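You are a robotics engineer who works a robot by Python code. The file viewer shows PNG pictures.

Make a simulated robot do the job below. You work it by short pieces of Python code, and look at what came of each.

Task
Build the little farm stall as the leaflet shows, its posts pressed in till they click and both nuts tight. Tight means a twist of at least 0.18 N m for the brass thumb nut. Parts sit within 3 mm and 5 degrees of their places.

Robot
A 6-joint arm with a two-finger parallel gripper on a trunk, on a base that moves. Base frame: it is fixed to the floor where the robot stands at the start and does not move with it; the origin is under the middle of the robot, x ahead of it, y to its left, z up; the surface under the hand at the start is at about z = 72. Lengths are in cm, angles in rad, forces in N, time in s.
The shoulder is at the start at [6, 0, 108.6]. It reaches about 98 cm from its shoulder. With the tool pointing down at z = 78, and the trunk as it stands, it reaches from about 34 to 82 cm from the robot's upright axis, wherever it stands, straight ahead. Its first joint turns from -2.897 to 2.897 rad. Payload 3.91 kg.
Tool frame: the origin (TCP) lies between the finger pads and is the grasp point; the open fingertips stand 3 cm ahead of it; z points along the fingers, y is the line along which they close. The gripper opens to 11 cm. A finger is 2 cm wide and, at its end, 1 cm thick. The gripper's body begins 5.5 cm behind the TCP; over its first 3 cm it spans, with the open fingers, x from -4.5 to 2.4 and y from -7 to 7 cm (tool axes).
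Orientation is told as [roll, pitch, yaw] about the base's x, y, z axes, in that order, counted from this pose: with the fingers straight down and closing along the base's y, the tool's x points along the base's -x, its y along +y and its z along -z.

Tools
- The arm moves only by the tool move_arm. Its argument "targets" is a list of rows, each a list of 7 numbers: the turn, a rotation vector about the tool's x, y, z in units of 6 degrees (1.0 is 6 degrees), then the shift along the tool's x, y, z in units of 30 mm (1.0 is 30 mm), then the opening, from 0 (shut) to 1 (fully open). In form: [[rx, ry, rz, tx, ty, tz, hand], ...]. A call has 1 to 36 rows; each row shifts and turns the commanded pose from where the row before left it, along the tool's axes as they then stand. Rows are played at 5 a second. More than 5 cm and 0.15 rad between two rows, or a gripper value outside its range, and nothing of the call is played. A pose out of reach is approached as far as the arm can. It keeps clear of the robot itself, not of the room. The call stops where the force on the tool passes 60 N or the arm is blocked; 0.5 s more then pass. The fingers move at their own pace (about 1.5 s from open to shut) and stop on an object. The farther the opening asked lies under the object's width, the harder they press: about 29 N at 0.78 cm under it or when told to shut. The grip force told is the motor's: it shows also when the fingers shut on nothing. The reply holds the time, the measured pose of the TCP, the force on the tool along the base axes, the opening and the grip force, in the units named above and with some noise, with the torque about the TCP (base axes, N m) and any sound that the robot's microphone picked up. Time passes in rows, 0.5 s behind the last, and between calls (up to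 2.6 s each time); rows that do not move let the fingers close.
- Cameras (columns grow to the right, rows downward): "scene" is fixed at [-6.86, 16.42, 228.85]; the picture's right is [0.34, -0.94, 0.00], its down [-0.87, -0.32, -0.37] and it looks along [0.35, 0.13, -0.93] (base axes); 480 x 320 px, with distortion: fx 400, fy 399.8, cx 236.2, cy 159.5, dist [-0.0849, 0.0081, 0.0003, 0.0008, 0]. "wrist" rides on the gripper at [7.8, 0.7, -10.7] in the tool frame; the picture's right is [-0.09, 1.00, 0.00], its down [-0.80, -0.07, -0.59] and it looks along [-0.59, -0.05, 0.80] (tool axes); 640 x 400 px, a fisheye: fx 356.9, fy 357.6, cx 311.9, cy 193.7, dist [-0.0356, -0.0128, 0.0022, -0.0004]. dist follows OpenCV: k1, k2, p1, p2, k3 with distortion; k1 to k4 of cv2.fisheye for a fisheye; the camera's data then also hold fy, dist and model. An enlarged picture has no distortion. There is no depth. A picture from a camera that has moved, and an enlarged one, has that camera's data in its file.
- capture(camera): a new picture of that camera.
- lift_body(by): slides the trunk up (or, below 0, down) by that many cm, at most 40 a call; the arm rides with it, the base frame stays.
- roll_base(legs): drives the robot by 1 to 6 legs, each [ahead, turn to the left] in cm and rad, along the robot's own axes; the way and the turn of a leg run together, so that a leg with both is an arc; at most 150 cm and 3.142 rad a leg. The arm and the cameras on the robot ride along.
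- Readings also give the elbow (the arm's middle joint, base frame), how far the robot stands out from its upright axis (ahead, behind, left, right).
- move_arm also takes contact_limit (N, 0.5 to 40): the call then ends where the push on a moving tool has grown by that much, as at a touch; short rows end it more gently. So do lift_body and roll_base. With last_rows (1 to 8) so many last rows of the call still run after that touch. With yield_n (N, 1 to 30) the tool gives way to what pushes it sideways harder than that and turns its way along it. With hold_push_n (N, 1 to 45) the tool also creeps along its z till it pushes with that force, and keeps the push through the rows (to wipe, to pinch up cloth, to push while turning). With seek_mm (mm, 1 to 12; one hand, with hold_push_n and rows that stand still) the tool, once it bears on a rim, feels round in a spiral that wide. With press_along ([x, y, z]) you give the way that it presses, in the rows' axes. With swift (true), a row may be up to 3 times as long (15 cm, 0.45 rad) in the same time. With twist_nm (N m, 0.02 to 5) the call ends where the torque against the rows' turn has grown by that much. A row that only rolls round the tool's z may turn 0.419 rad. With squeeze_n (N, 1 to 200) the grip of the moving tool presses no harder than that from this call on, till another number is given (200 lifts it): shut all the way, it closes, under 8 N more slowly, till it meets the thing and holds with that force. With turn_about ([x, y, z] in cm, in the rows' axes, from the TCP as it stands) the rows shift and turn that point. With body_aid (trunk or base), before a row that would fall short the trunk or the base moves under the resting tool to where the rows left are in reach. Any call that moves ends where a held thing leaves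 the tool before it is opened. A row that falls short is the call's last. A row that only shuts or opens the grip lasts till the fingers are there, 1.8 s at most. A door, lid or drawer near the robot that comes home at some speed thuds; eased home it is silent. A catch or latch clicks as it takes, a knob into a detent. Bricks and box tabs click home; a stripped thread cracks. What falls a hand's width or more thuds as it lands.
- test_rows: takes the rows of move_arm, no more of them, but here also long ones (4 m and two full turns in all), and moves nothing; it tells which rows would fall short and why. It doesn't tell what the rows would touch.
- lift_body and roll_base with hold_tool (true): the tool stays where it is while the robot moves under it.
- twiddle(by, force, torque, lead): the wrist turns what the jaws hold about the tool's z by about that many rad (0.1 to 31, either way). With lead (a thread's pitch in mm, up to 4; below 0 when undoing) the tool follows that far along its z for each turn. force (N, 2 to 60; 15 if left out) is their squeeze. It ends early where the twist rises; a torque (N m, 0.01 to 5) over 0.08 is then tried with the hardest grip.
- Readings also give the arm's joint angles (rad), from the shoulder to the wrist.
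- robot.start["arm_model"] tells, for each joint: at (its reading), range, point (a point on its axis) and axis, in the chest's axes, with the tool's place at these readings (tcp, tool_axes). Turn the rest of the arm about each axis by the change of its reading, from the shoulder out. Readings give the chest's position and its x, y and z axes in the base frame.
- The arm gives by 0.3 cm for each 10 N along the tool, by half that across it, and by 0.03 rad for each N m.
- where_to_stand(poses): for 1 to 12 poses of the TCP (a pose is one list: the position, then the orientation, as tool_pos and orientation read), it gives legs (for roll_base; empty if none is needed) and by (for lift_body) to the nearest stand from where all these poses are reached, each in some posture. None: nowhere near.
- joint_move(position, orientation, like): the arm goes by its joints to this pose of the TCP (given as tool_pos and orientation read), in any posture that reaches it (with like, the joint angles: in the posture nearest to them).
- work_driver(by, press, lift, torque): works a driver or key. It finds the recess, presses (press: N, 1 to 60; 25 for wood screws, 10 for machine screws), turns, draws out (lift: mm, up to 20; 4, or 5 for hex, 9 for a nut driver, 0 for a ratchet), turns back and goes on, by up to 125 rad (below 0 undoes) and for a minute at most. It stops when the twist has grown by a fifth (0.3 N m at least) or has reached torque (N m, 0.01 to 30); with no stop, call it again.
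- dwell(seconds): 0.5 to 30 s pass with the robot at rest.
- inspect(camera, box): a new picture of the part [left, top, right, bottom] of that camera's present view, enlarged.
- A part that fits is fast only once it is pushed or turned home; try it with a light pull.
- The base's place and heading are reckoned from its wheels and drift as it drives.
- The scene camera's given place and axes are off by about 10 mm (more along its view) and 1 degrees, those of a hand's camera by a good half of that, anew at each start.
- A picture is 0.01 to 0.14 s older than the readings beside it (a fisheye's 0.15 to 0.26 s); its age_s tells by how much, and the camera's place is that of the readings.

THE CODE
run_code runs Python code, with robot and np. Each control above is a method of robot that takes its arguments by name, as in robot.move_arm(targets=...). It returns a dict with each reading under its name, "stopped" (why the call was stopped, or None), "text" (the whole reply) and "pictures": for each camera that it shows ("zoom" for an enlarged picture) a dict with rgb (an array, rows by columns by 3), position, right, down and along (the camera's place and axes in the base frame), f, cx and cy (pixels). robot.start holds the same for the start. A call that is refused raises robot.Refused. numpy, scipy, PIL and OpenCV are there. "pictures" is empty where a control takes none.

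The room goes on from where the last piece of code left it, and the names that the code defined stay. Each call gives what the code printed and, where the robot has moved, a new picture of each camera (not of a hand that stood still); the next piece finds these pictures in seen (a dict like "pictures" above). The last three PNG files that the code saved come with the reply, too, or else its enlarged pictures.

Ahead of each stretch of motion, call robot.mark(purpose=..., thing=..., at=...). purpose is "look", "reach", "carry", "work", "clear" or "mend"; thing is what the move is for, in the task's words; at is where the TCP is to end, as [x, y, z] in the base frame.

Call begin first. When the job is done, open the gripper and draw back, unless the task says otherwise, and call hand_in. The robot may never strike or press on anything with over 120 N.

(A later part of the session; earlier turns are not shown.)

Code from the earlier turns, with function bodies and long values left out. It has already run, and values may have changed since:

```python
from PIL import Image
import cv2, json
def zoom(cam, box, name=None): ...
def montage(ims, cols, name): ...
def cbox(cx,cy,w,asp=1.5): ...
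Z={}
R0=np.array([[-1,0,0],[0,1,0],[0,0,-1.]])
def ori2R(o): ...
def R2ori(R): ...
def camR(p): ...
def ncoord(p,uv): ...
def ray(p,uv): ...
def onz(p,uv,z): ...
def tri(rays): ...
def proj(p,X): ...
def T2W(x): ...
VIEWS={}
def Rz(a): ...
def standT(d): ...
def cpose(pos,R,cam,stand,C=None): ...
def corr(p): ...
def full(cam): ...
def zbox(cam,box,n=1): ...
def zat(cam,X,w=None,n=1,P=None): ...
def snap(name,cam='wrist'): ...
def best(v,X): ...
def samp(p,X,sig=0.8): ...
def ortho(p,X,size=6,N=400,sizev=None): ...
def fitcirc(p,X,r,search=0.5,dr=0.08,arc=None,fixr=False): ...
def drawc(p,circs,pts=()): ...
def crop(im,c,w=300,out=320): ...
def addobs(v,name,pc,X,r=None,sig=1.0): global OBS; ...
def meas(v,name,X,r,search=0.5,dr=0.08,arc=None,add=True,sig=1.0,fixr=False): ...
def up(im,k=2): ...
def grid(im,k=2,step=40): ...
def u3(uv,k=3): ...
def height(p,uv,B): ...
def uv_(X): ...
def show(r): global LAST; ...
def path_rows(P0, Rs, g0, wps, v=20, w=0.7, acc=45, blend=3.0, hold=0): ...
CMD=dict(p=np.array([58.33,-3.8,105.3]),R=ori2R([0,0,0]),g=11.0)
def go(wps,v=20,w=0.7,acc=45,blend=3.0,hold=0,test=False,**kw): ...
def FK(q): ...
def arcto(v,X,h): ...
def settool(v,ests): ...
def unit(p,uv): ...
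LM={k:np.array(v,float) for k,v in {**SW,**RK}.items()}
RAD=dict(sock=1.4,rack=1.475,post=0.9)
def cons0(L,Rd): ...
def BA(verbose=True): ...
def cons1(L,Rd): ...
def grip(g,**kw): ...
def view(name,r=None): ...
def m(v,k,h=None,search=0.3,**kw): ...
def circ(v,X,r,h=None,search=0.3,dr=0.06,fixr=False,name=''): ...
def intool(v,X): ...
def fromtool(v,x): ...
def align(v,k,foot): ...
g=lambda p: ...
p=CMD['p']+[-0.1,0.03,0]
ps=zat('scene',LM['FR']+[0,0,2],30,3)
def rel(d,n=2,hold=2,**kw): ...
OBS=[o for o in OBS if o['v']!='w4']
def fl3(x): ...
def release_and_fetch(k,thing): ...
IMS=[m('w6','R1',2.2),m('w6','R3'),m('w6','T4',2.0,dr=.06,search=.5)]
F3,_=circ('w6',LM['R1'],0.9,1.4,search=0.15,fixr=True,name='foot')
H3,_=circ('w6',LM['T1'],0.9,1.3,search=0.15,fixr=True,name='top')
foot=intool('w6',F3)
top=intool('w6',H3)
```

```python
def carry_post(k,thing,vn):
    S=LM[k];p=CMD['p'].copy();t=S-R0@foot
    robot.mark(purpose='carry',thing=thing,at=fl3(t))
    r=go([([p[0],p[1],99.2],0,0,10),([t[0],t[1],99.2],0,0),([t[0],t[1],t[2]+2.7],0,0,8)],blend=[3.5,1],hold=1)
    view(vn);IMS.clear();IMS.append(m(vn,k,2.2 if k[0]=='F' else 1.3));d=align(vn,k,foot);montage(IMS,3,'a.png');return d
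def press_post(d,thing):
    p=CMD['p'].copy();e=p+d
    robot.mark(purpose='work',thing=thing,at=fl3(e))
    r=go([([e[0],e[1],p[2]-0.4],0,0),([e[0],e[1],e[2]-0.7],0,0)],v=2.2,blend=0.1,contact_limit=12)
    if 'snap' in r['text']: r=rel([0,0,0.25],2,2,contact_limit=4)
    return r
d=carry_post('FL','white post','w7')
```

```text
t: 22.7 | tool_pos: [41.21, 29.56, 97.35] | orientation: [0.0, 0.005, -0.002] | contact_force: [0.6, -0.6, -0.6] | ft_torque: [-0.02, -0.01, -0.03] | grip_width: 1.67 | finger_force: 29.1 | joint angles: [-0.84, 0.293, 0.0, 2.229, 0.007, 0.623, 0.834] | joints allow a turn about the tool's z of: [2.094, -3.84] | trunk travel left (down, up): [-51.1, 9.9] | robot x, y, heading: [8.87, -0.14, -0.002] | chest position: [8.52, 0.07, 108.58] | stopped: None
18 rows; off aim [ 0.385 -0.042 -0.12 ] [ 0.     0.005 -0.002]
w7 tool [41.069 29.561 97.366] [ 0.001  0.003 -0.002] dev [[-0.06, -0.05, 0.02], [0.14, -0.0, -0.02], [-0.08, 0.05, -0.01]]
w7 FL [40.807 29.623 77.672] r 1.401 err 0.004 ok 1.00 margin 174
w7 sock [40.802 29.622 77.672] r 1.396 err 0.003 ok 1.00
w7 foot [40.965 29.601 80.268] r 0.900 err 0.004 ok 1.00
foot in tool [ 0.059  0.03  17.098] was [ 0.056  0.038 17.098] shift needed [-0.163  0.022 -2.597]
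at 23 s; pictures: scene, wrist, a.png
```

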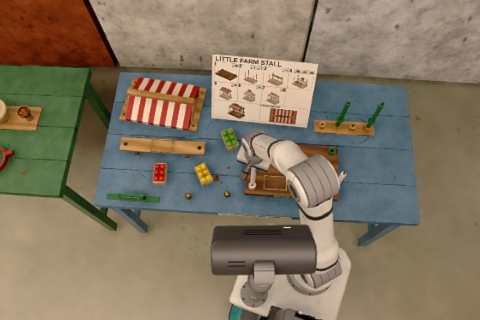

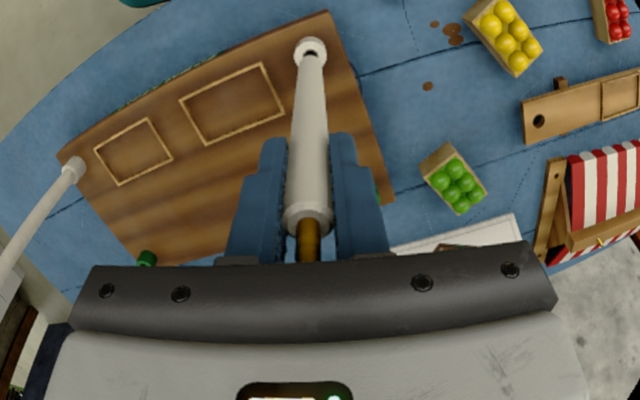

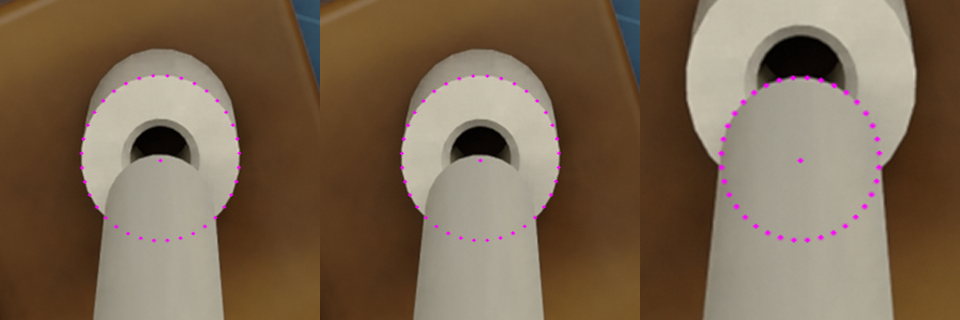

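```python
CMD['p']=VIEWS['w7']['tool'][0].copy()
r=press_post(d,'white post')
view('w8');IMS=[m('w8','FL',2.2),m('w8','FR',1.8,search=.6),m('w7','FR',1.8,search=.6)];align('w8','FL',foot);montage(IMS,5,'a.png')
BA(['BL','BR','FL','FR','R4','T4','T2'])
```

```text
t: 25.1 | tool_pos: [40.74, 29.58, 94.76] | orientation: [0.0, 0.003, 0.0] | contact_force: [0.4, 0.1, 0.8] | ft_torque: [0.0, -0.02, 0.01] | grip_width: 1.67 | finger_force: 29.2 | joint angles: [-0.843, 0.347, 0.0, 2.246, 0.005, 0.552, 0.84] | joints allow a turn about the tool's z of: [2.094, -3.84] | trunk travel left (down, up): [-51.1, 9.9] | robot x, y, heading: [8.87, -0.14, -0.002] | chest position: [8.52, 0.08, 108.57] | heard: snap | stopped in row 8: the force on the tool changed by as much as was asked; the commanded pose now lies on the row's line, as far along as the tool got | stopped: stopped in row 8: the force on the tool changed by as much as was asked; the commanded pose now lies on the row's line, as far along as the tool got
8 rows; off aim [-0.166 -0.002  0.69 ] [0.    0.003 0.   ]
t: 26.2 | tool_pos: [40.74, 29.57, 94.76] | orientation: [0.0, 0.003, 0.0] | contact_force: [-0.6, 0.8, 0.8] | ft_torque: [0.01, 0.01, 0.0] | grip_width: 1.67 | finger_force: 29.0 | joint angles: [-0.843, 0.347, 0.0, 2.246, 0.007, 0.55, 0.838] | joints allow a turn about the tool's z of: [2.094, -3.84] | trunk travel left (down, up): [-51.1, 9.9] | robot x, y, heading: [8.87, -0.14, -0.002] | chest position: [8.52, 0.07, 108.58] | stopped in row 3: the force on the tool changed by as much as was asked; the commanded pose now lies on the row's line, as far along as the tool got | stopped: stopped in row 3: the force on the tool changed by as much as was asked; the commanded pose now lies on the row's line, as far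 along as the tool got
w8 tool [40.807 29.604 94.776] [-0.     0.001 -0.   ] dev [[-0.02, -0.03, -0.02], [-0.07, -0.03, -0.02], [0.09, 0.07, 0.04]]
w8 FL [40.737 29.619 77.672] r 1.401 err 0.004 ok 1.00 margin 174
w8 FR [49.859 -1.066 77.671] r 1.400 err 0.005 ok 1.00 margin 203
w7 FR [49.871 -1.032 77.671] r 1.401 err 0.007 ok 1.00 margin 175
w8 sock [40.733 29.619 77.672] r 1.396 err 0.003 ok 1.00
w8 foot [40.725 29.625 77.677] r 0.900 err 0.009 ok 1.00
foot in tool [ 0.065  0.03  17.098] was [ 0.056  0.038 17.098] shift needed [ 0.008 -0.006 -0.006]
cost 19.7 n 176 
w [ 0.03  -0.081 -0.139] [ 0.058  0.192 -0.059] +- [0.02  0.044 0.138] [0.057 0.044 0.051] 
s [ 0.442  0.085 -0.899] [-0.137 -1.094 -0.369] +- [0.201 0.229 0.168] 
st {1: array([0., 0., 0.]), 0: array([ 0.02 , -0.004, -0.001])} F [0.966 0.063 3.001] {'post': np.float64(0.898), 'rack': np.float64(1.494), 'sock': np.float64(1.398)}
BL [57.031 34.481 77.695] +- [0.076 0.031 0.132]
BR [66.172  3.82  77.697] +- [0.073 0.029 0.132]
FL [40.736 29.625 77.697] +- [0.074 0.036 0.132]
FR [49.87  -1.034 77.693] +- [0.072 0.032 0.132]
R4 [83.803 -8.064 74.945] +- [0.077 0.039 0.137]
T4 [83.789 -8.073 93.741] +- [0.076 0.037 0.132]
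T2 [79.944  4.552 93.74 ] +- [0.073 0.033 0.132]
{'w2': array([-0.008, -0.009, -0.019]), 'w3': array([-0.016,  0.007, -0.032]), 'w5': array([0.059, 0.003, 0.019]), 'w6': array([ 0.01 , -0.021, -0.017]), 'w7': array([-0.033,  0.014,  0.003]), 'w8': array([ 0.021,  0.014, -0.011])}
at 26 s; pictures: scene, wrist, a.png
```

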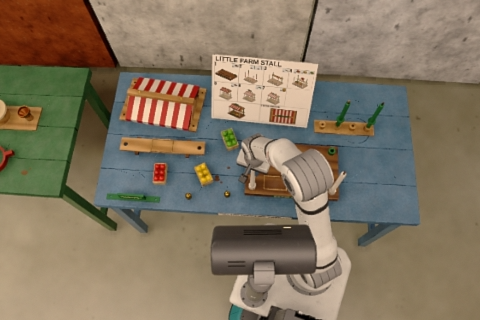

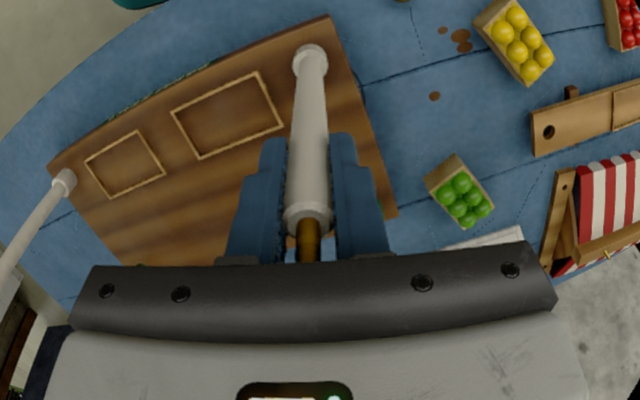

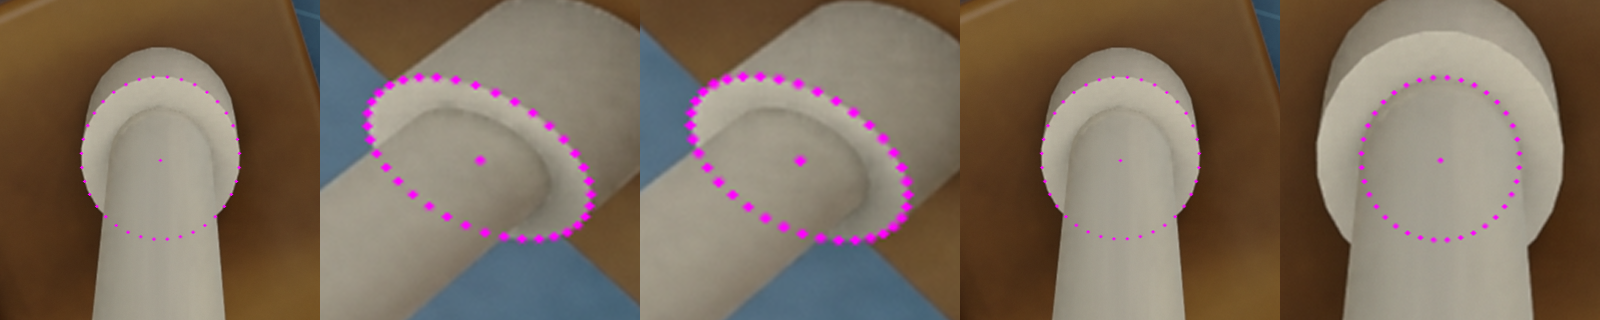

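```python
def sync(v):
    t,R=VIEWS[v]['tool'];CMD['p']=t.copy();CMD['R']=R.copy()
sync('w8')
r=release_and_fetch('T4','green post')
assert 1.5<r['grip_width']<1.9
view('w9')
IMS=[m('w9','R3',search=.5)]
def incollar(v,i):
    C,rc=circ(v,np.r_[LM['R'+i][:2],80.7],1.7,2.2,search=0.4,dr=.12,name='collar');H3,_=circ(v,LM['T'+i],0.9,1.3,search=0.2,fixr=True,name='top')
    F3,_=circ(v,LM['R'+i],0.9,0.9,search=0.15,fixr=True,name='foot');print([intool(v,x) for x in (F3,C,H3)]);return intool(v,F3)
foot=incollar('w9','4')
montage(IMS,4,'b.png')
```

```text
t: 27.1 | tool_pos: [40.74, 29.57, 94.73] | orientation: [0.0, 0.003, 0.0] | contact_force: [-0.3, -0.1, 1.6] | mean force: [0.24, 0.05, 0.21] | ft_torque: [-0.02, -0.03, 0.0] | grip_width: 3.59 | finger_force: 0.0 | joint angles: [-0.843, 0.347, 0.0, 2.246, 0.007, 0.55, 0.838] | joints allow a turn about the tool's z of: [2.094, -3.84] | trunk travel left (down, up): [-51.1, 9.9] | robot x, y, heading: [8.87, -0.14, -0.002] | chest position: [8.52, 0.07, 108.58] | stopped: None
t: 32.6 | tool_pos: [83.77, -8.1, 92.13] | orientation: [0.001, 0.0, -0.001] | contact_force: [0.6, 0.6, -0.2] | ft_torque: [0.01, -0.02, 0.0] | grip_width: 3.59 | finger_force: 0.1 | joint angles: [0.115, 0.993, 0.0, 1.082, 0.002, 1.066, -0.117] | joints allow a turn about the tool's z of: [3.142, -2.793] | trunk travel left (down, up): [-51.1, 9.9] | robot x, y, heading: [8.87, -0.14, -0.002] | chest position: [8.54, 0.06, 108.58] | stopped: None
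25 rows; off aim [-0.019 -0.027 -0.07 ] [ 0.001 -0.    -0.001]
t: 33.3 | tool_pos: [83.9, -8.07, 92.24] | orientation: [0.001, 0.0, -0.001] | contact_force: [-0.2, 0.4, 0.1] | mean force: [-0.15, -0.47, 0.38] | ft_torque: [-0.01, 0.01, -0.02] | grip_width: 1.69 | finger_force: 28.9 | joint angles: [0.115, 0.993, 0.0, 1.08, 0.002, 1.068, -0.117] | joints allow a turn about the tool's z of: [3.142, -2.793] | trunk travel left (down, up): [-51.1, 9.9] | robot x, y, heading: [8.87, -0.14, -0.002] | chest position: [8.54, 0.07, 108.58] | stopped: None
w9 tool [83.941 -8.031 92.246] [ 0.002 -0.001  0.001] dev [[0.03, -0.03, -0.02], [-0.04, -0.04, -0.01], [0.01, 0.07, 0.02]]
w9 R3 [81.916 -1.788 74.944] r 1.496 err 0.004 ok 1.00 margin 194
w9 collar [83.76  -8.035 80.7  ] r 1.678 err 0.006 ok 1.00
w9 top [83.866 -8.037 93.741] r 0.900 err 0.003 ok 0.99
w9 foot [83.858 -8.048 74.945] r 0.900 err 0.003 ok 1.00
[array([ 0.107, -0.05 , 17.301]), array([ 0.197, -0.026, 11.546]), array([ 0.073, -0.003, -1.495])]
at 33 s; pictures: scene, wrist, b.png
```

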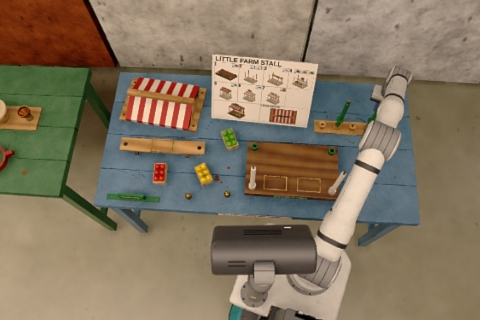

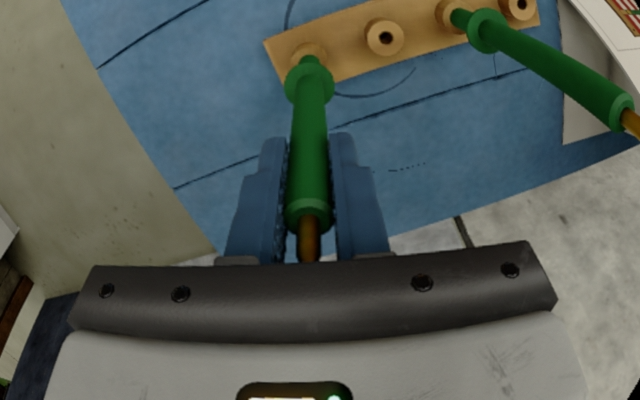

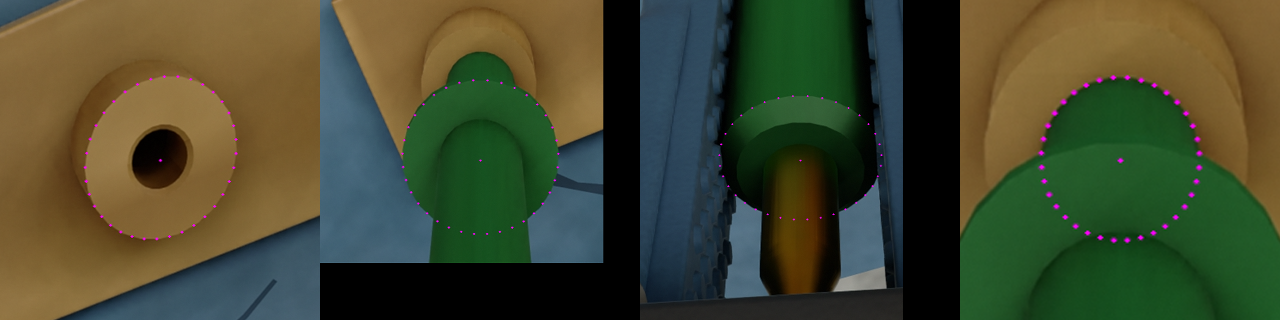

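```python
sync('w9');CMD['p']-=[0.06,0.02,0.04]
d=carry_post('BR','green post','w10')
assert np.hypot(d[0],d[1])<0.35
CMD['p']=VIEWS['w10']['tool'][0].copy()
r=press_post(d,'green post')
view('w11');IMS=[m('w11','BR',1.5)];align('w11','BR',foot);montage(IMS,3,'b.png')
```

```text
t: 36.1 | tool_pos: [66.11, 3.86, 97.6] | orientation: [-0.001, 0.005, 0.001] | contact_force: [-0.8, 0.6, -1.0] | ft_torque: [0.01, -0.02, -0.02] | grip_width: 1.69 | finger_force: 28.7 | joint angles: [-0.075, 0.513, 0.0, 1.84, -0.002, 0.794, 0.075] | joints allow a turn about the tool's z of: [2.793, -2.967] | trunk travel left (down, up): [-51.1, 9.9] | robot x, y, heading: [8.87, -0.14, -0.002] | chest position: [8.53, 0.07, 108.58] | stopped: None
13 rows; off aim [-0.169 -0.009 -0.098] [-0.001  0.005  0.001]
w10 tool [66.17  3.81 97.66] [-0.     0.004  0.001] dev [[0.08, -0.1, 0.04], [-0.06, 0.05, -0.06], [-0.02, 0.06, 0.02]]
w10 BR [66.004  3.855 77.697] r 1.387 err 0.003 ok 1.00 margin 175
w10 sock [66.016  3.855 77.697] r 1.398 err 0.003 ok 1.00
w10 foot [65.843  3.87  80.36 ] r 0.900 err 0.021 ok 1.00
foot in tool [ 0.256  0.063 17.302] was [ 0.107 -0.05  17.301] shift needed [ 0.174 -0.016 -2.662]
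t: 38.5 | tool_pos: [66.27, 3.76, 94.91] | orientation: [0.001, 0.003, 0.001] | contact_force: [-5.0, -1.8, 1.4] | ft_torque: [0.0, -0.03, 0.02] | grip_width: 1.69 | finger_force: 29.1 | joint angles: [-0.075, 0.559, 0.0, 1.85, 0.0, 0.737, 0.073] | joints allow a turn about the tool's z of: [2.793, -2.967] | trunk travel left (down, up): [-51.1, 9.9] | robot x, y, heading: [8.87, -0.14, -0.002] | chest position: [8.47, 0.05, 108.57] | heard: snap | stopped in row 8: the force on the tool changed by as much as was asked; the commanded pose now lies on the row's line, as far along as the tool got | stopped: stopped in row 8: the force on the tool changed by as much as was asked; the commanded pose now lies on the row's line, as far along as the tool got
8 rows; off aim [-0.074 -0.035  0.612] [0.001 0.003 0.001]
t: 39.5 | tool_pos: [66.27, 3.75, 94.91] | orientation: [0.001, 0.003, 0.001] | contact_force: [-2.4, -1.8, -1.0] | mean force: [-3.43, -1.31, -1.34] | ft_torque: [-0.03, 0.05, -0.01] | grip_width: 1.69 | finger_force: 29.1 | joint angles: [-0.075, 0.559, 0.0, 1.852, 0.0, 0.735, 0.073] | joints allow a turn about the tool's z of: [2.793, -2.967] | trunk travel left (down, up): [-51.1, 9.9] | robot x, y, heading: [8.87, -0.14, -0.002] | chest position: [8.51, 0.06, 108.57] | stopped: None
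w11 tool [66.307  3.796 94.988] [-0.001  0.001 -0.   ] dev [[0.09, -0.06, 0.11], [-0.04, -0.05, -0.08], [-0.05, 0.11, -0.03]]
w11 BR [66.202  3.776 77.697] r 1.401 err 0.004 ok 1.00 margin 174
w11 sock [66.198  3.776 77.697] r 1.398 err 0.003 ok 1.00
w11 foot [66.2    3.775 77.686] r 0.900 err 0.003 ok 1.00
foot in tool [ 0.096 -0.004 17.301] was [ 0.107 -0.05  17.301] shift needed [-0.002  0.001  0.011]
at 39 s; pictures: scene, wrist, a.png, b.png
```

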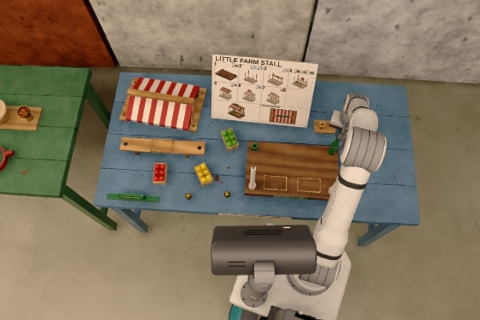

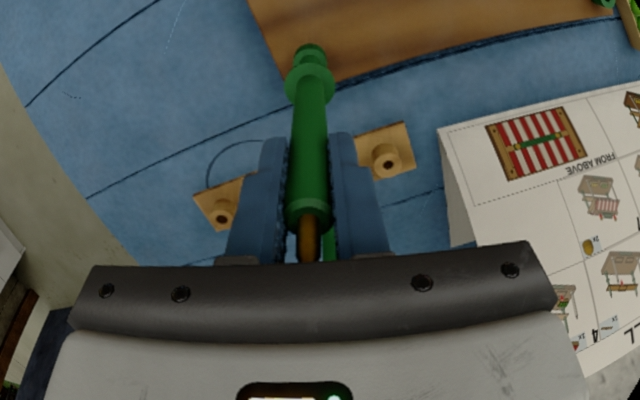

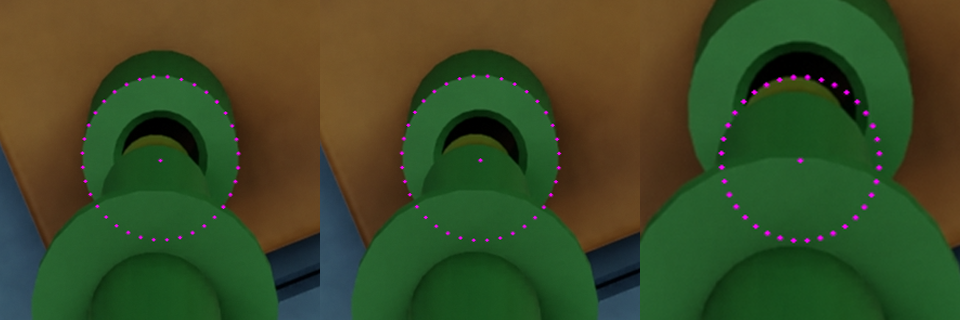

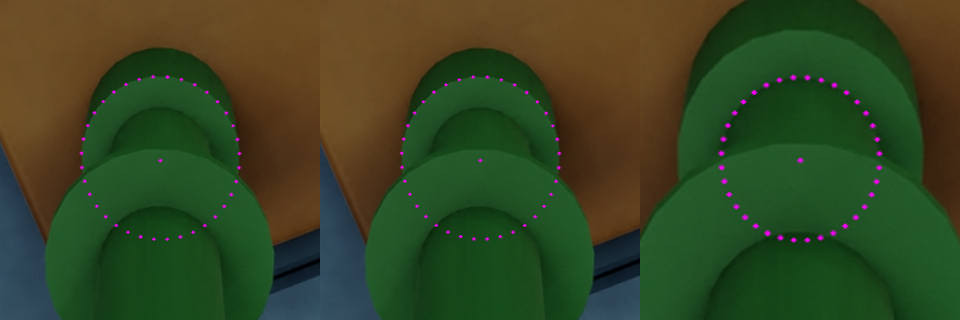

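```python
OBS=[o for o in OBS if o['v']!='w10']
sync('w11');CMD['p']+=[0.04,0.02,0.04]
r=release_and_fetch('T2','green post')
assert 1.5<r['grip_width']<1.9
view('w12')
IMS=[m('w12','R3',search=.5),m('w12','R1',search=.5),m('w12','R4',search=.5)]
foot=incollar('w12','2')
def scirc(X,r,h=None,search=0.3,dr=0.08,fixr=False,name='',w=36,n=3):
    t=zat('scene',X,w,n);VIEWS['tmp']=dict(P=t,tiles=[t]);return circ('tmp',np.array(X,float),r,h,search,dr,fixr,name)
for k in ('FL','FR','BL'):
    a,_=scirc(LM[k],1.4,2.0,name=k);b,_=circ('s0',LM[k],1.4,2.0);IMS.pop();print(a-b)
montage(IMS,5,'b.png')
```

```text
t: 40.2 | tool_pos: [66.36, 4.01, 95.06] | orientation: [0.001, 0.003, 0.001] | contact_force: [0.4, 1.4, 1.5] | mean force: [-1.22, 0.0, -0.1] | ft_torque: [0.01, 0.0, 0.0] | grip_width: 3.59 | finger_force: 0.1 | joint angles: [-0.075, 0.559, 0.0, 1.847, 0.0, 0.74, 0.073] | joints allow a turn about the tool's z of: [2.793, -2.967] | trunk travel left (down, up): [-51.1, 9.9] | robot x, y, heading: [8.87, -0.14, -0.002] | chest position: [8.53, 0.07, 108.58] | stopped: None
t: 43.5 | tool_pos: [79.88, 4.79, 92.34] | orientation: [0.0, 0.007, 0.0] | contact_force: [1.0, 0.3, -0.4] | ft_torque: [-0.01, 0.03, -0.02] | grip_width: 3.59 | finger_force: 0.0 | joint angles: [-0.073, 0.883, 0.0, 1.306, 0.0, 0.96, 0.072] | joints allow a turn about the tool's z of: [2.793, -2.967] | trunk travel left (down, up): [-51.1, 9.9] | robot x, y, heading: [8.87, -0.14, -0.002] | chest position: [8.54, 0.07, 108.58] | stopped: None
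14 rows; off aim [-0.064  0.238  0.14 ] [0.    0.007 0.   ]
t: 44.2 | tool_pos: [80.0, 4.71, 92.35] | orientation: [-0.002, 0.003, 0.001] | contact_force: [0.6, 0.3, 0.8] | mean force: [0.12, -0.03, 0.01] | ft_torque: [-0.08, -0.02, 0.01] | grip_width: 1.67 | finger_force: 29.0 | joint angles: [-0.072, 0.881, 0.0, 1.307, -0.002, 0.956, 0.072] | joints allow a turn about the tool's z of: [2.793, -2.967] | trunk travel left (down, up): [-51.1, 9.9] | robot x, y, heading: [8.87, -0.14, -0.002] | chest position: [8.52, 0.07, 108.58] | stopped: None
w12 tool [79.983  4.676 92.312] [-0.003  0.001 -0.001] dev [[-0.01, -0.06, -0.02], [0.02, 0.03, 0.04], [-0.01, 0.03, -0.02]]
w12 R3 [81.938 -1.838 74.944] r 1.495 err 0.004 ok 1.00 margin 134
w12 R1 [78.083 10.797 74.945] r 1.494 err 0.004 ok 1.00 margin 195
w12 R4 [83.868 -8.157 74.945] r 1.496 err 0.004 ok 1.00 margin 179
w12 collar [79.9    4.601 80.7  ] r 1.684 err 0.012 ok 1.00
w12 top [80.062  4.681 93.74 ] r 0.900 err 0.003 ok 0.99
w12 foot [80.023  4.552 74.944] r 0.900 err 0.003 ok 1.00
[array([-0.065, -0.066, 17.367]), array([ 0.067, -0.037, 11.612]), array([-0.077,  0.   , -1.429])]
tmp FL [40.729 29.629 77.697] r 1.401 err 0.005 ok 1.00
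s0  [40.741 29.629 77.697] r 1.405 err 0.006 ok 1.00
[-0.012  0.     0.   ]
tmp FR [49.78  -0.783 77.693] r 1.338 err 0.033 ok 1.00
s0  [49.873 -1.033 77.693] r 1.406 err 0.006 ok 1.00
[-0.093  0.25   0.   ]
tmp BL [57.014 34.476 77.695] r 1.394 err 0.004 ok 1.00
s0  [57.025 34.478 77.695] r 1.397 err 0.006 ok 1.00
[-0.011 -0.003  0.   ]
at 44 s; pictures: scene, wrist, b.png
```

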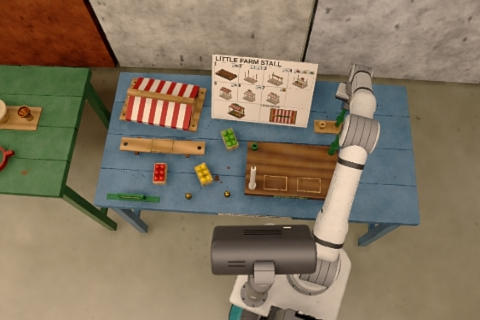

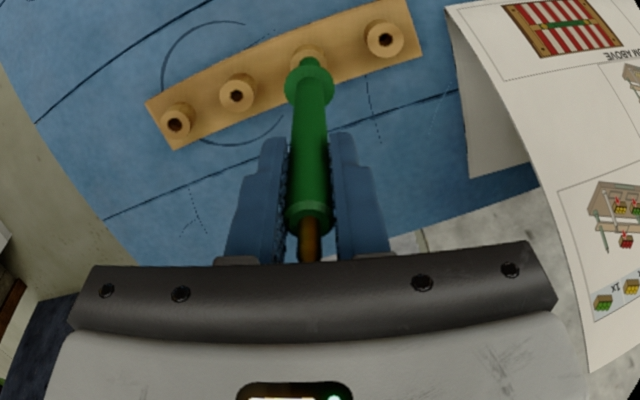

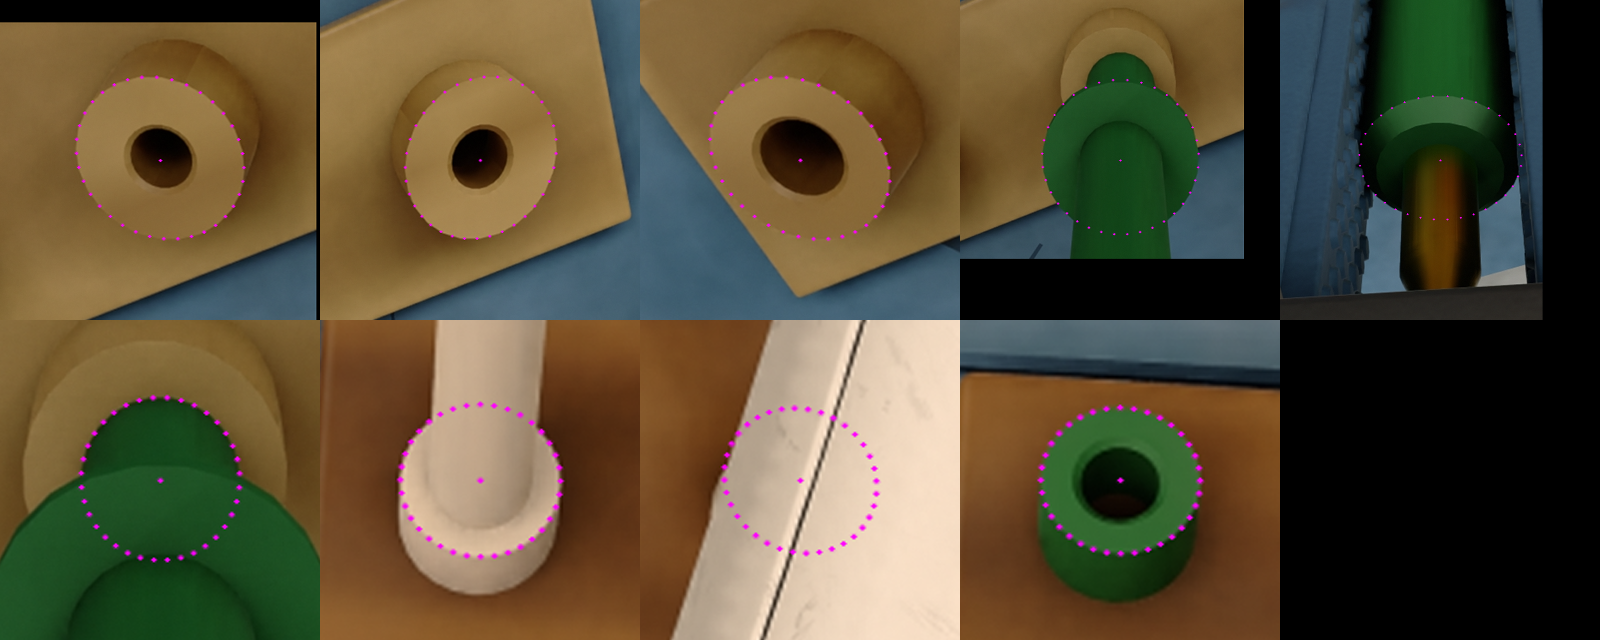

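```python
def align(v,k,foot):
    Sx,rr=circ(v,LM[k],RAD['sock'],1.7,name='sock')
    Fx=fromtool(v,foot);Hx,_=circ(v,fromtool(v,top),0.9,1.3,search=0.2,fixr=True,name='top');Cx,_=circ(v,fromtool(v,foot-[0,0,5.5]),1.7,2.2,search=0.2,name='collar')
    print('top',intool(v,Hx),'collar',intool(v,Cx),'foot',foot,'shift needed',Sx-Fx);return Sx-Fx
top=np.array([-0.077,0,-1.429])
sync('w12');CMD['R']=ori2R([-0.001,0.003,-0.001]);CMD['p']+=[-0.05,0.07,0]
S=LM['BL'];p=CMD['p'].copy();t=S-R0@foot
robot.mark(purpose='carry',thing='green post',at=fl3(t))
r=go([([p[0],p[1],99.2],0,0,10),([t[0],t[1],99.2],0,0),([t[0],t[1],t[2]+2.7],0,0,8)],blend=[3.5,1],hold=2)
view('w13');IMS=[m('w13','BL',1.7)];d=align('w13','BL',foot);montage(IMS,4,'a.png')
```

```text
t: 47.9 | tool_pos: [57.0, 34.32, 97.75] | orientation: [0.002, 0.003, 0.001] | contact_force: [-0.2, -0.3, -0.8] | mean force: [0.53, 0.05, -0.16] | ft_torque: [0.01, 0.0, 0.0] | grip_width: 1.67 | finger_force: 28.7 | joint angles: [-0.681, 0.567, 0.0, 1.738, 0.003, 0.838, 0.677] | joints allow a turn about the tool's z of: [2.269, -3.665] | trunk travel left (down, up): [-51.1, 9.9] | robot x, y, heading: [8.87, -0.14, -0.002] | chest position: [8.51, 0.07, 108.58] | stopped: None
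18 rows; off aim [ 0.034 -0.227 -0.012] [0.002 0.003 0.001]
w13 tool [57.03  34.357 97.808] [0.001 0.002 0.   ] dev [[0.06, -0.06, 0.06], [-0.03, -0.04, -0.06], [-0.03, 0.1, 0.0]]
w13 BL [57.04  34.464 77.695] r 1.400 err 0.004 ok 1.00 margin 171
w13 sock [57.04  34.464 77.695] r 1.400 err 0.003 ok 1.00
w13 top [57.112 34.346 99.237] r 0.900 err 0.003 ok 1.00
w13 collar [57.066 34.35  85.941] r 1.697 err 0.006 ok 1.00
top [-0.079 -0.009 -1.429] collar [-0.057 -0.025 11.867] foot [-0.065 -0.066 17.367] shift needed [-0.025  0.147 -2.746]
at 48 s; pictures: scene, wrist, a.png
```

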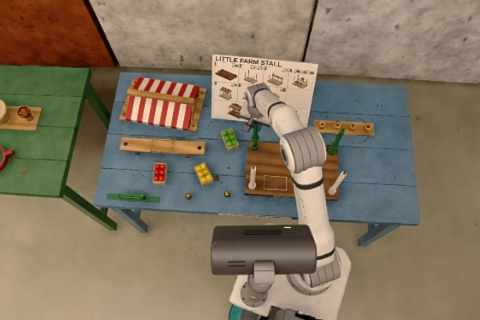

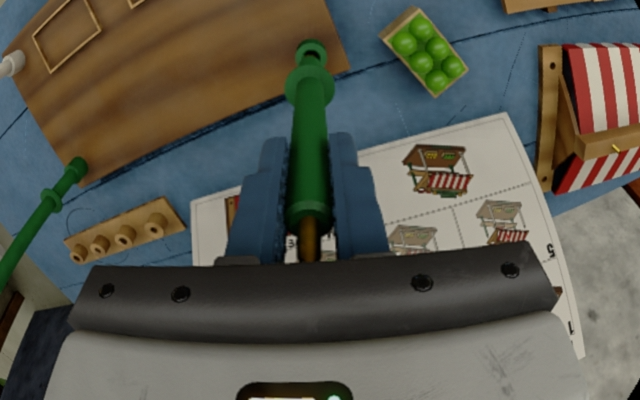

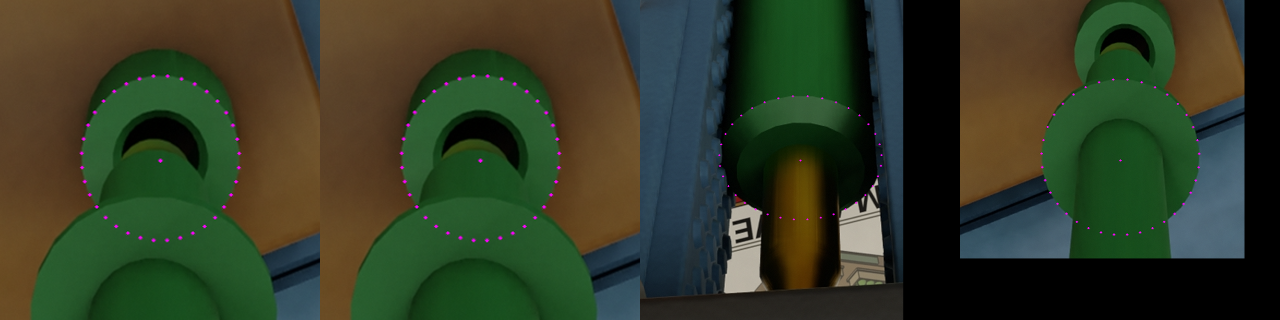

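```python
CMD['p']=VIEWS['w13']['tool'][0].copy();d[1]-=0.03
r=press_post(d,'green post')
view('w14');IMS=[m('w14','BL',1.6),m('w14','BR',1.7,search=.6),m('w13','BR',1.7,search=.6),m('w13','R1',search=.6),m('w13','R4',search=.6)];align('w14','BL',foot);montage(IMS,4,'a.png')
BA(['BL','BR','FL','FR'])
```

```text
t: 50.4 | tool_pos: [57.0, 34.55, 95.06] | orientation: [0.002, -0.001, 0.0] | contact_force: [-2.7, -0.6, 0.2] | ft_torque: [-0.05, 0.17, -0.01] | grip_width: 1.67 | finger_force: 29.4 | joint angles: [-0.682, 0.609, 0.0, 1.752, 0.002, 0.78, 0.681] | joints allow a turn about the tool's z of: [2.269, -3.665] | trunk travel left (down, up): [-51.1, 9.9] | robot x, y, heading: [8.87, -0.14, -0.002] | chest position: [8.49, 0.06, 108.56] | heard: snap | stopped in row 9: the force on the tool changed by as much as was asked; the commanded pose now lies on the row's line, as far along as the tool got | stopped: stopped in row 9: the force on the tool changed by as much as was asked; the commanded pose now lies on the row's line, as far along as the tool got
9 rows; off aim [-0.006  0.076  0.698] [ 0.002 -0.001  0.   ]
t: 51.7 | tool_pos: [56.99, 34.54, 95.06] | orientation: [0.002, -0.001, 0.0] | contact_force: [-1.0, 0.3, 1.1] | mean force: [-4.92, -1.64, -3.43] | ft_torque: [-0.08, 0.11, 0.04] | grip_width: 1.67 | finger_force: 28.7 | joint angles: [-0.682, 0.609, 0.0, 1.754, 0.002, 0.778, 0.681] | joints allow a turn about the tool's z of: [2.269, -3.665] | trunk travel left (down, up): [-51.1, 9.9] | robot x, y, heading: [8.87, -0.14, -0.002] | chest position: [8.51, 0.06, 108.58] | stopped in row 4: the force on the tool changed by as much as was asked; the commanded pose now lies on the row's line, as far along as the tool got | stopped: stopped in row 4: the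 force on the tool changed by as much as was asked; the commanded pose now lies on the row's line, as far along as the tool got
w14 tool [56.992 34.444 95.086] [ 0.001 -0.002  0.001] dev [[-0.0, -0.15, 0.07], [-0.0, 0.1, -0.03], [0.0, 0.05, -0.04]]
w14 BL [57.058 34.45  77.695] r 1.399 err 0.004 ok 1.00 margin 175
w14 BR [66.195  3.806 77.697] r 1.394 err 0.008 ok 1.00 margin 198
w13 BR [66.171  3.806 77.697] r 1.392 err 0.008 ok 1.00 margin 176
w13 R1 [78.063 10.874 74.945] r 1.495 err 0.007 ok 1.00 margin 178
w13 R4 [83.815 -8.013 74.945] r 1.503 err 0.013 ok 1.00 margin 179
w14 sock [57.058 34.45  77.695] r 1.399 err 0.003 ok 1.00
w14 top [57.07  34.431 96.515] r 0.900 err 0.003 ok 1.00
w14 collar [57.053 34.446 83.219] r 1.697 err 0.006 ok 1.00
top [-0.081 -0.011 -1.429] collar [-0.039 -0.014 11.867] foot [-0.065 -0.066 17.367] shift needed [-0.03   0.048 -0.024]
cost 26.8 n 220 
w [ 0.036 -0.084 -0.141] [ 0.047  0.169 -0.043] +- [0.019 0.044 0.138] [0.054 0.037 0.042] 
s [ 0.413  0.09  -0.911] [-0.131 -1.078 -0.359] +- [0.197 0.221 0.166] 
st {1: array([0., 0., 0.]), 0: array([ 0.017, -0.013, -0.001])} F [0.966 0.063 3.   ] {'post': np.float64(0.898), 'rack': np.float64(1.496), 'sock': np.float64(1.397)}
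BL [57.045 34.462 77.708] +- [0.072 0.027 0.13 ]
BR [66.175  3.799 77.71 ] +- [0.07  0.026 0.13 ]
FL [40.748 29.613 77.71 ] +- [0.071 0.031 0.131]
FR [49.872 -1.047 77.707] +- [0.071 0.029 0.131]
{'w3': array([ 0.001, -0.015, -0.029]), 'w5': array([ 0.058, -0.007,  0.03 ]), 'w6': array([ 0.031, -0.034, -0.017]), 'w7': array([-0.022,  0.006,  0.005]), 'w8': array([ 0.032,  0.005, -0.008]), 'w9': array([-0.018,  0.008, -0.004])}
at 52 s; pictures: scene, wrist, a.png
```

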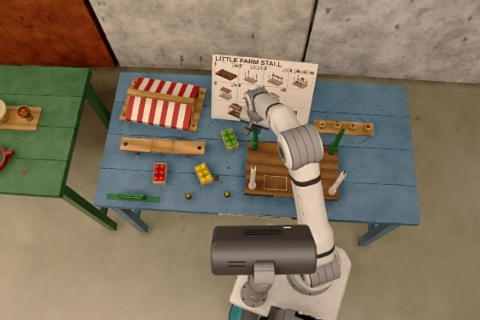

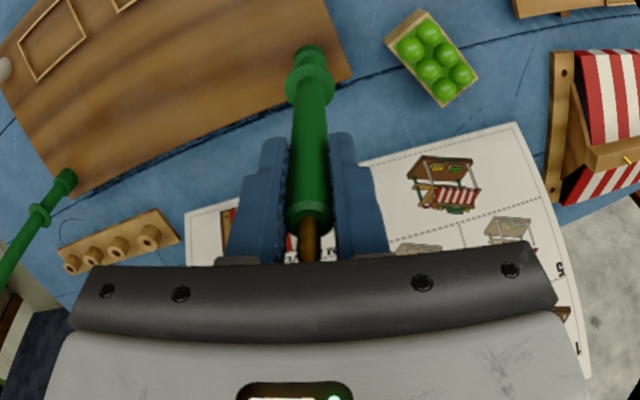

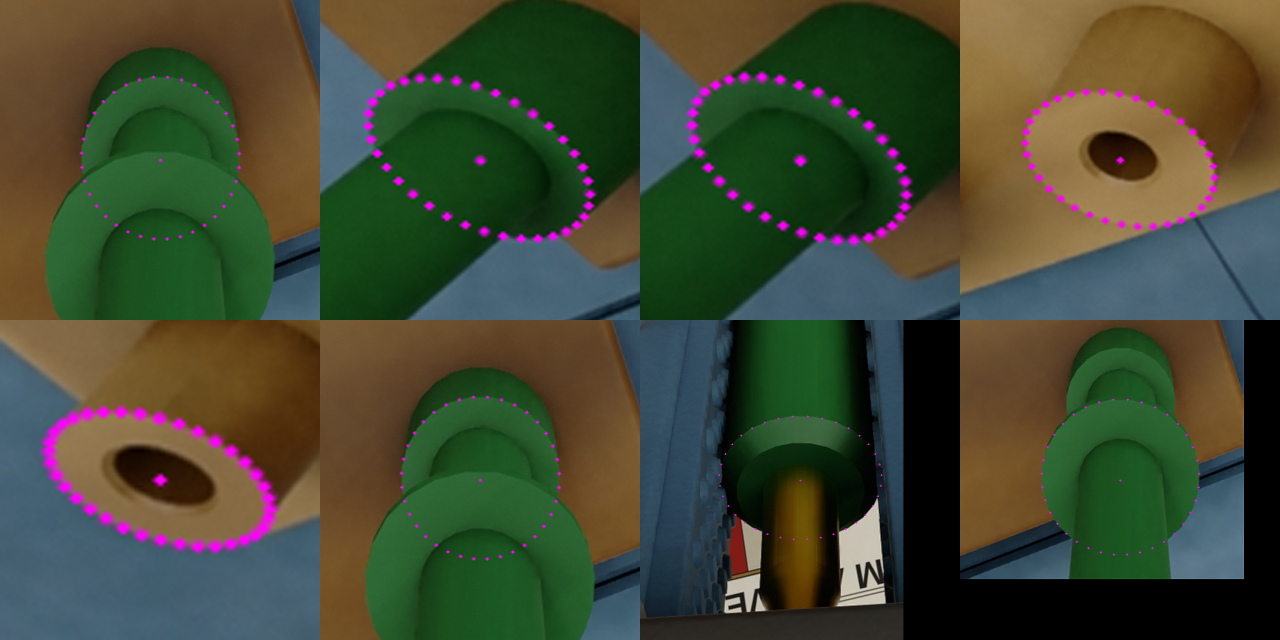

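```python
a=(LM['BL']-LM['BR'])+(LM['FL']-LM['FR']);TY=np.arctan2(a[1],a[0])-np.pi/2;print(TY)
U=np.array([np.cos(TY),np.sin(TY),0]);V=np.array([-np.sin(TY),np.cos(TY),0])
def xyz(u,v,z): return u*U+v*V+[0,0,z]
def virt(v,X,size=12,N=600,M=None):
    # a virtual pinhole picture aimed at X, stitched from the view's tiles
    M=M or N;P=corr(VIEWS[v]['P']);o=P['position'];a=np.array(X,float)-o;D=np.linalg.norm(a);a/=D
    up_=np.array([0,0,1.]) if abs(a[2])<0.97 else U
    rt=np.cross(a,up_);rt/=np.linalg.norm(rt);dn=np.cross(a,rt)
    q=dict(position=o,right=rt,down=dn,along=a,f=N*D/size,cx=(N-1)/2,cy=(M-1)/2)
    K=np.array([[q['f'],0,q['cx']],[0,q['f'],q['cy']],[0,0,1]]);out=np.zeros((M,N,3),np.uint8);bestf=np.zeros((M,N))
    for t in VIEWS[v]['tiles']:
        c=corr(t);Kt=np.array([[t['f'],0,t['cx']],[0,t['f'],t['cy']],[0,0,1]]);H=Kt@camR(c).T@camR(q)@np.linalg.inv(K)
        mk=cv2.warpPerspective(np.ones(t['rgb'].shape[:2],np.float32),H,(N,M),flags=cv2.WARP_INVERSE_MAP|cv2.INTER_LINEAR)>0.999
        mk&=t['f']>bestf
        if mk.any():
            im=cv2.warpPerspective(t['rgb'],H,(N,M),flags=cv2.WARP_INVERSE_MAP|cv2.INTER_CUBIC,borderMode=cv2.BORDER_REPLICATE);out[mk]=im[mk];bestf[mk]=t['f']
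    q['rgb']=out;return q
for k in Z: Z[k]['cam']='wrist' if k[0]=='w' else 'scene';Z[k]['stand']=0
SH=[onz(corr(Z['shelf']),uv,74.5) for uv in [(67,130),(420,150)]];print(SH,np.linalg.norm(SH[0]-SH[1]))
RH=[onz(corr(Z['roof']),uv,73) for uv in [(101,58),(423,109),(51,210),(382,266)]];print(RH)
q1=virt('w8',SH[1]+V*6,20,900,700);q2=virt('w14',RH[1]/2+RH[3]/2+V*4+[0,0,3],26,900,700)
montage([q1['rgb'],q2['rgb']],2,'a.png')
q3=virt('s0',(SH[0]+SH[1])/2,40,1600,400);q4=virt('s0',np.mean(RH,0)+[0,0,3],40,1600,1050)
Image.fromarray(q3['rgb']).save('b.png');Image.fromarray(q4['rgb']).save('c.png')
```

```text
0.2893054011133982
[array([40.114, 87.03 , 74.5  ]), array([49.367, 56.461, 74.5  ])] 31.938993694767458
[array([69.877, 97.875, 73.   ]), array([75.423, 66.256, 73.   ]), array([53.212, 94.919, 73.   ]), array([58.625, 63.393, 73.   ])]
at 52 s; pictures: a.png, b.png, c.png
```

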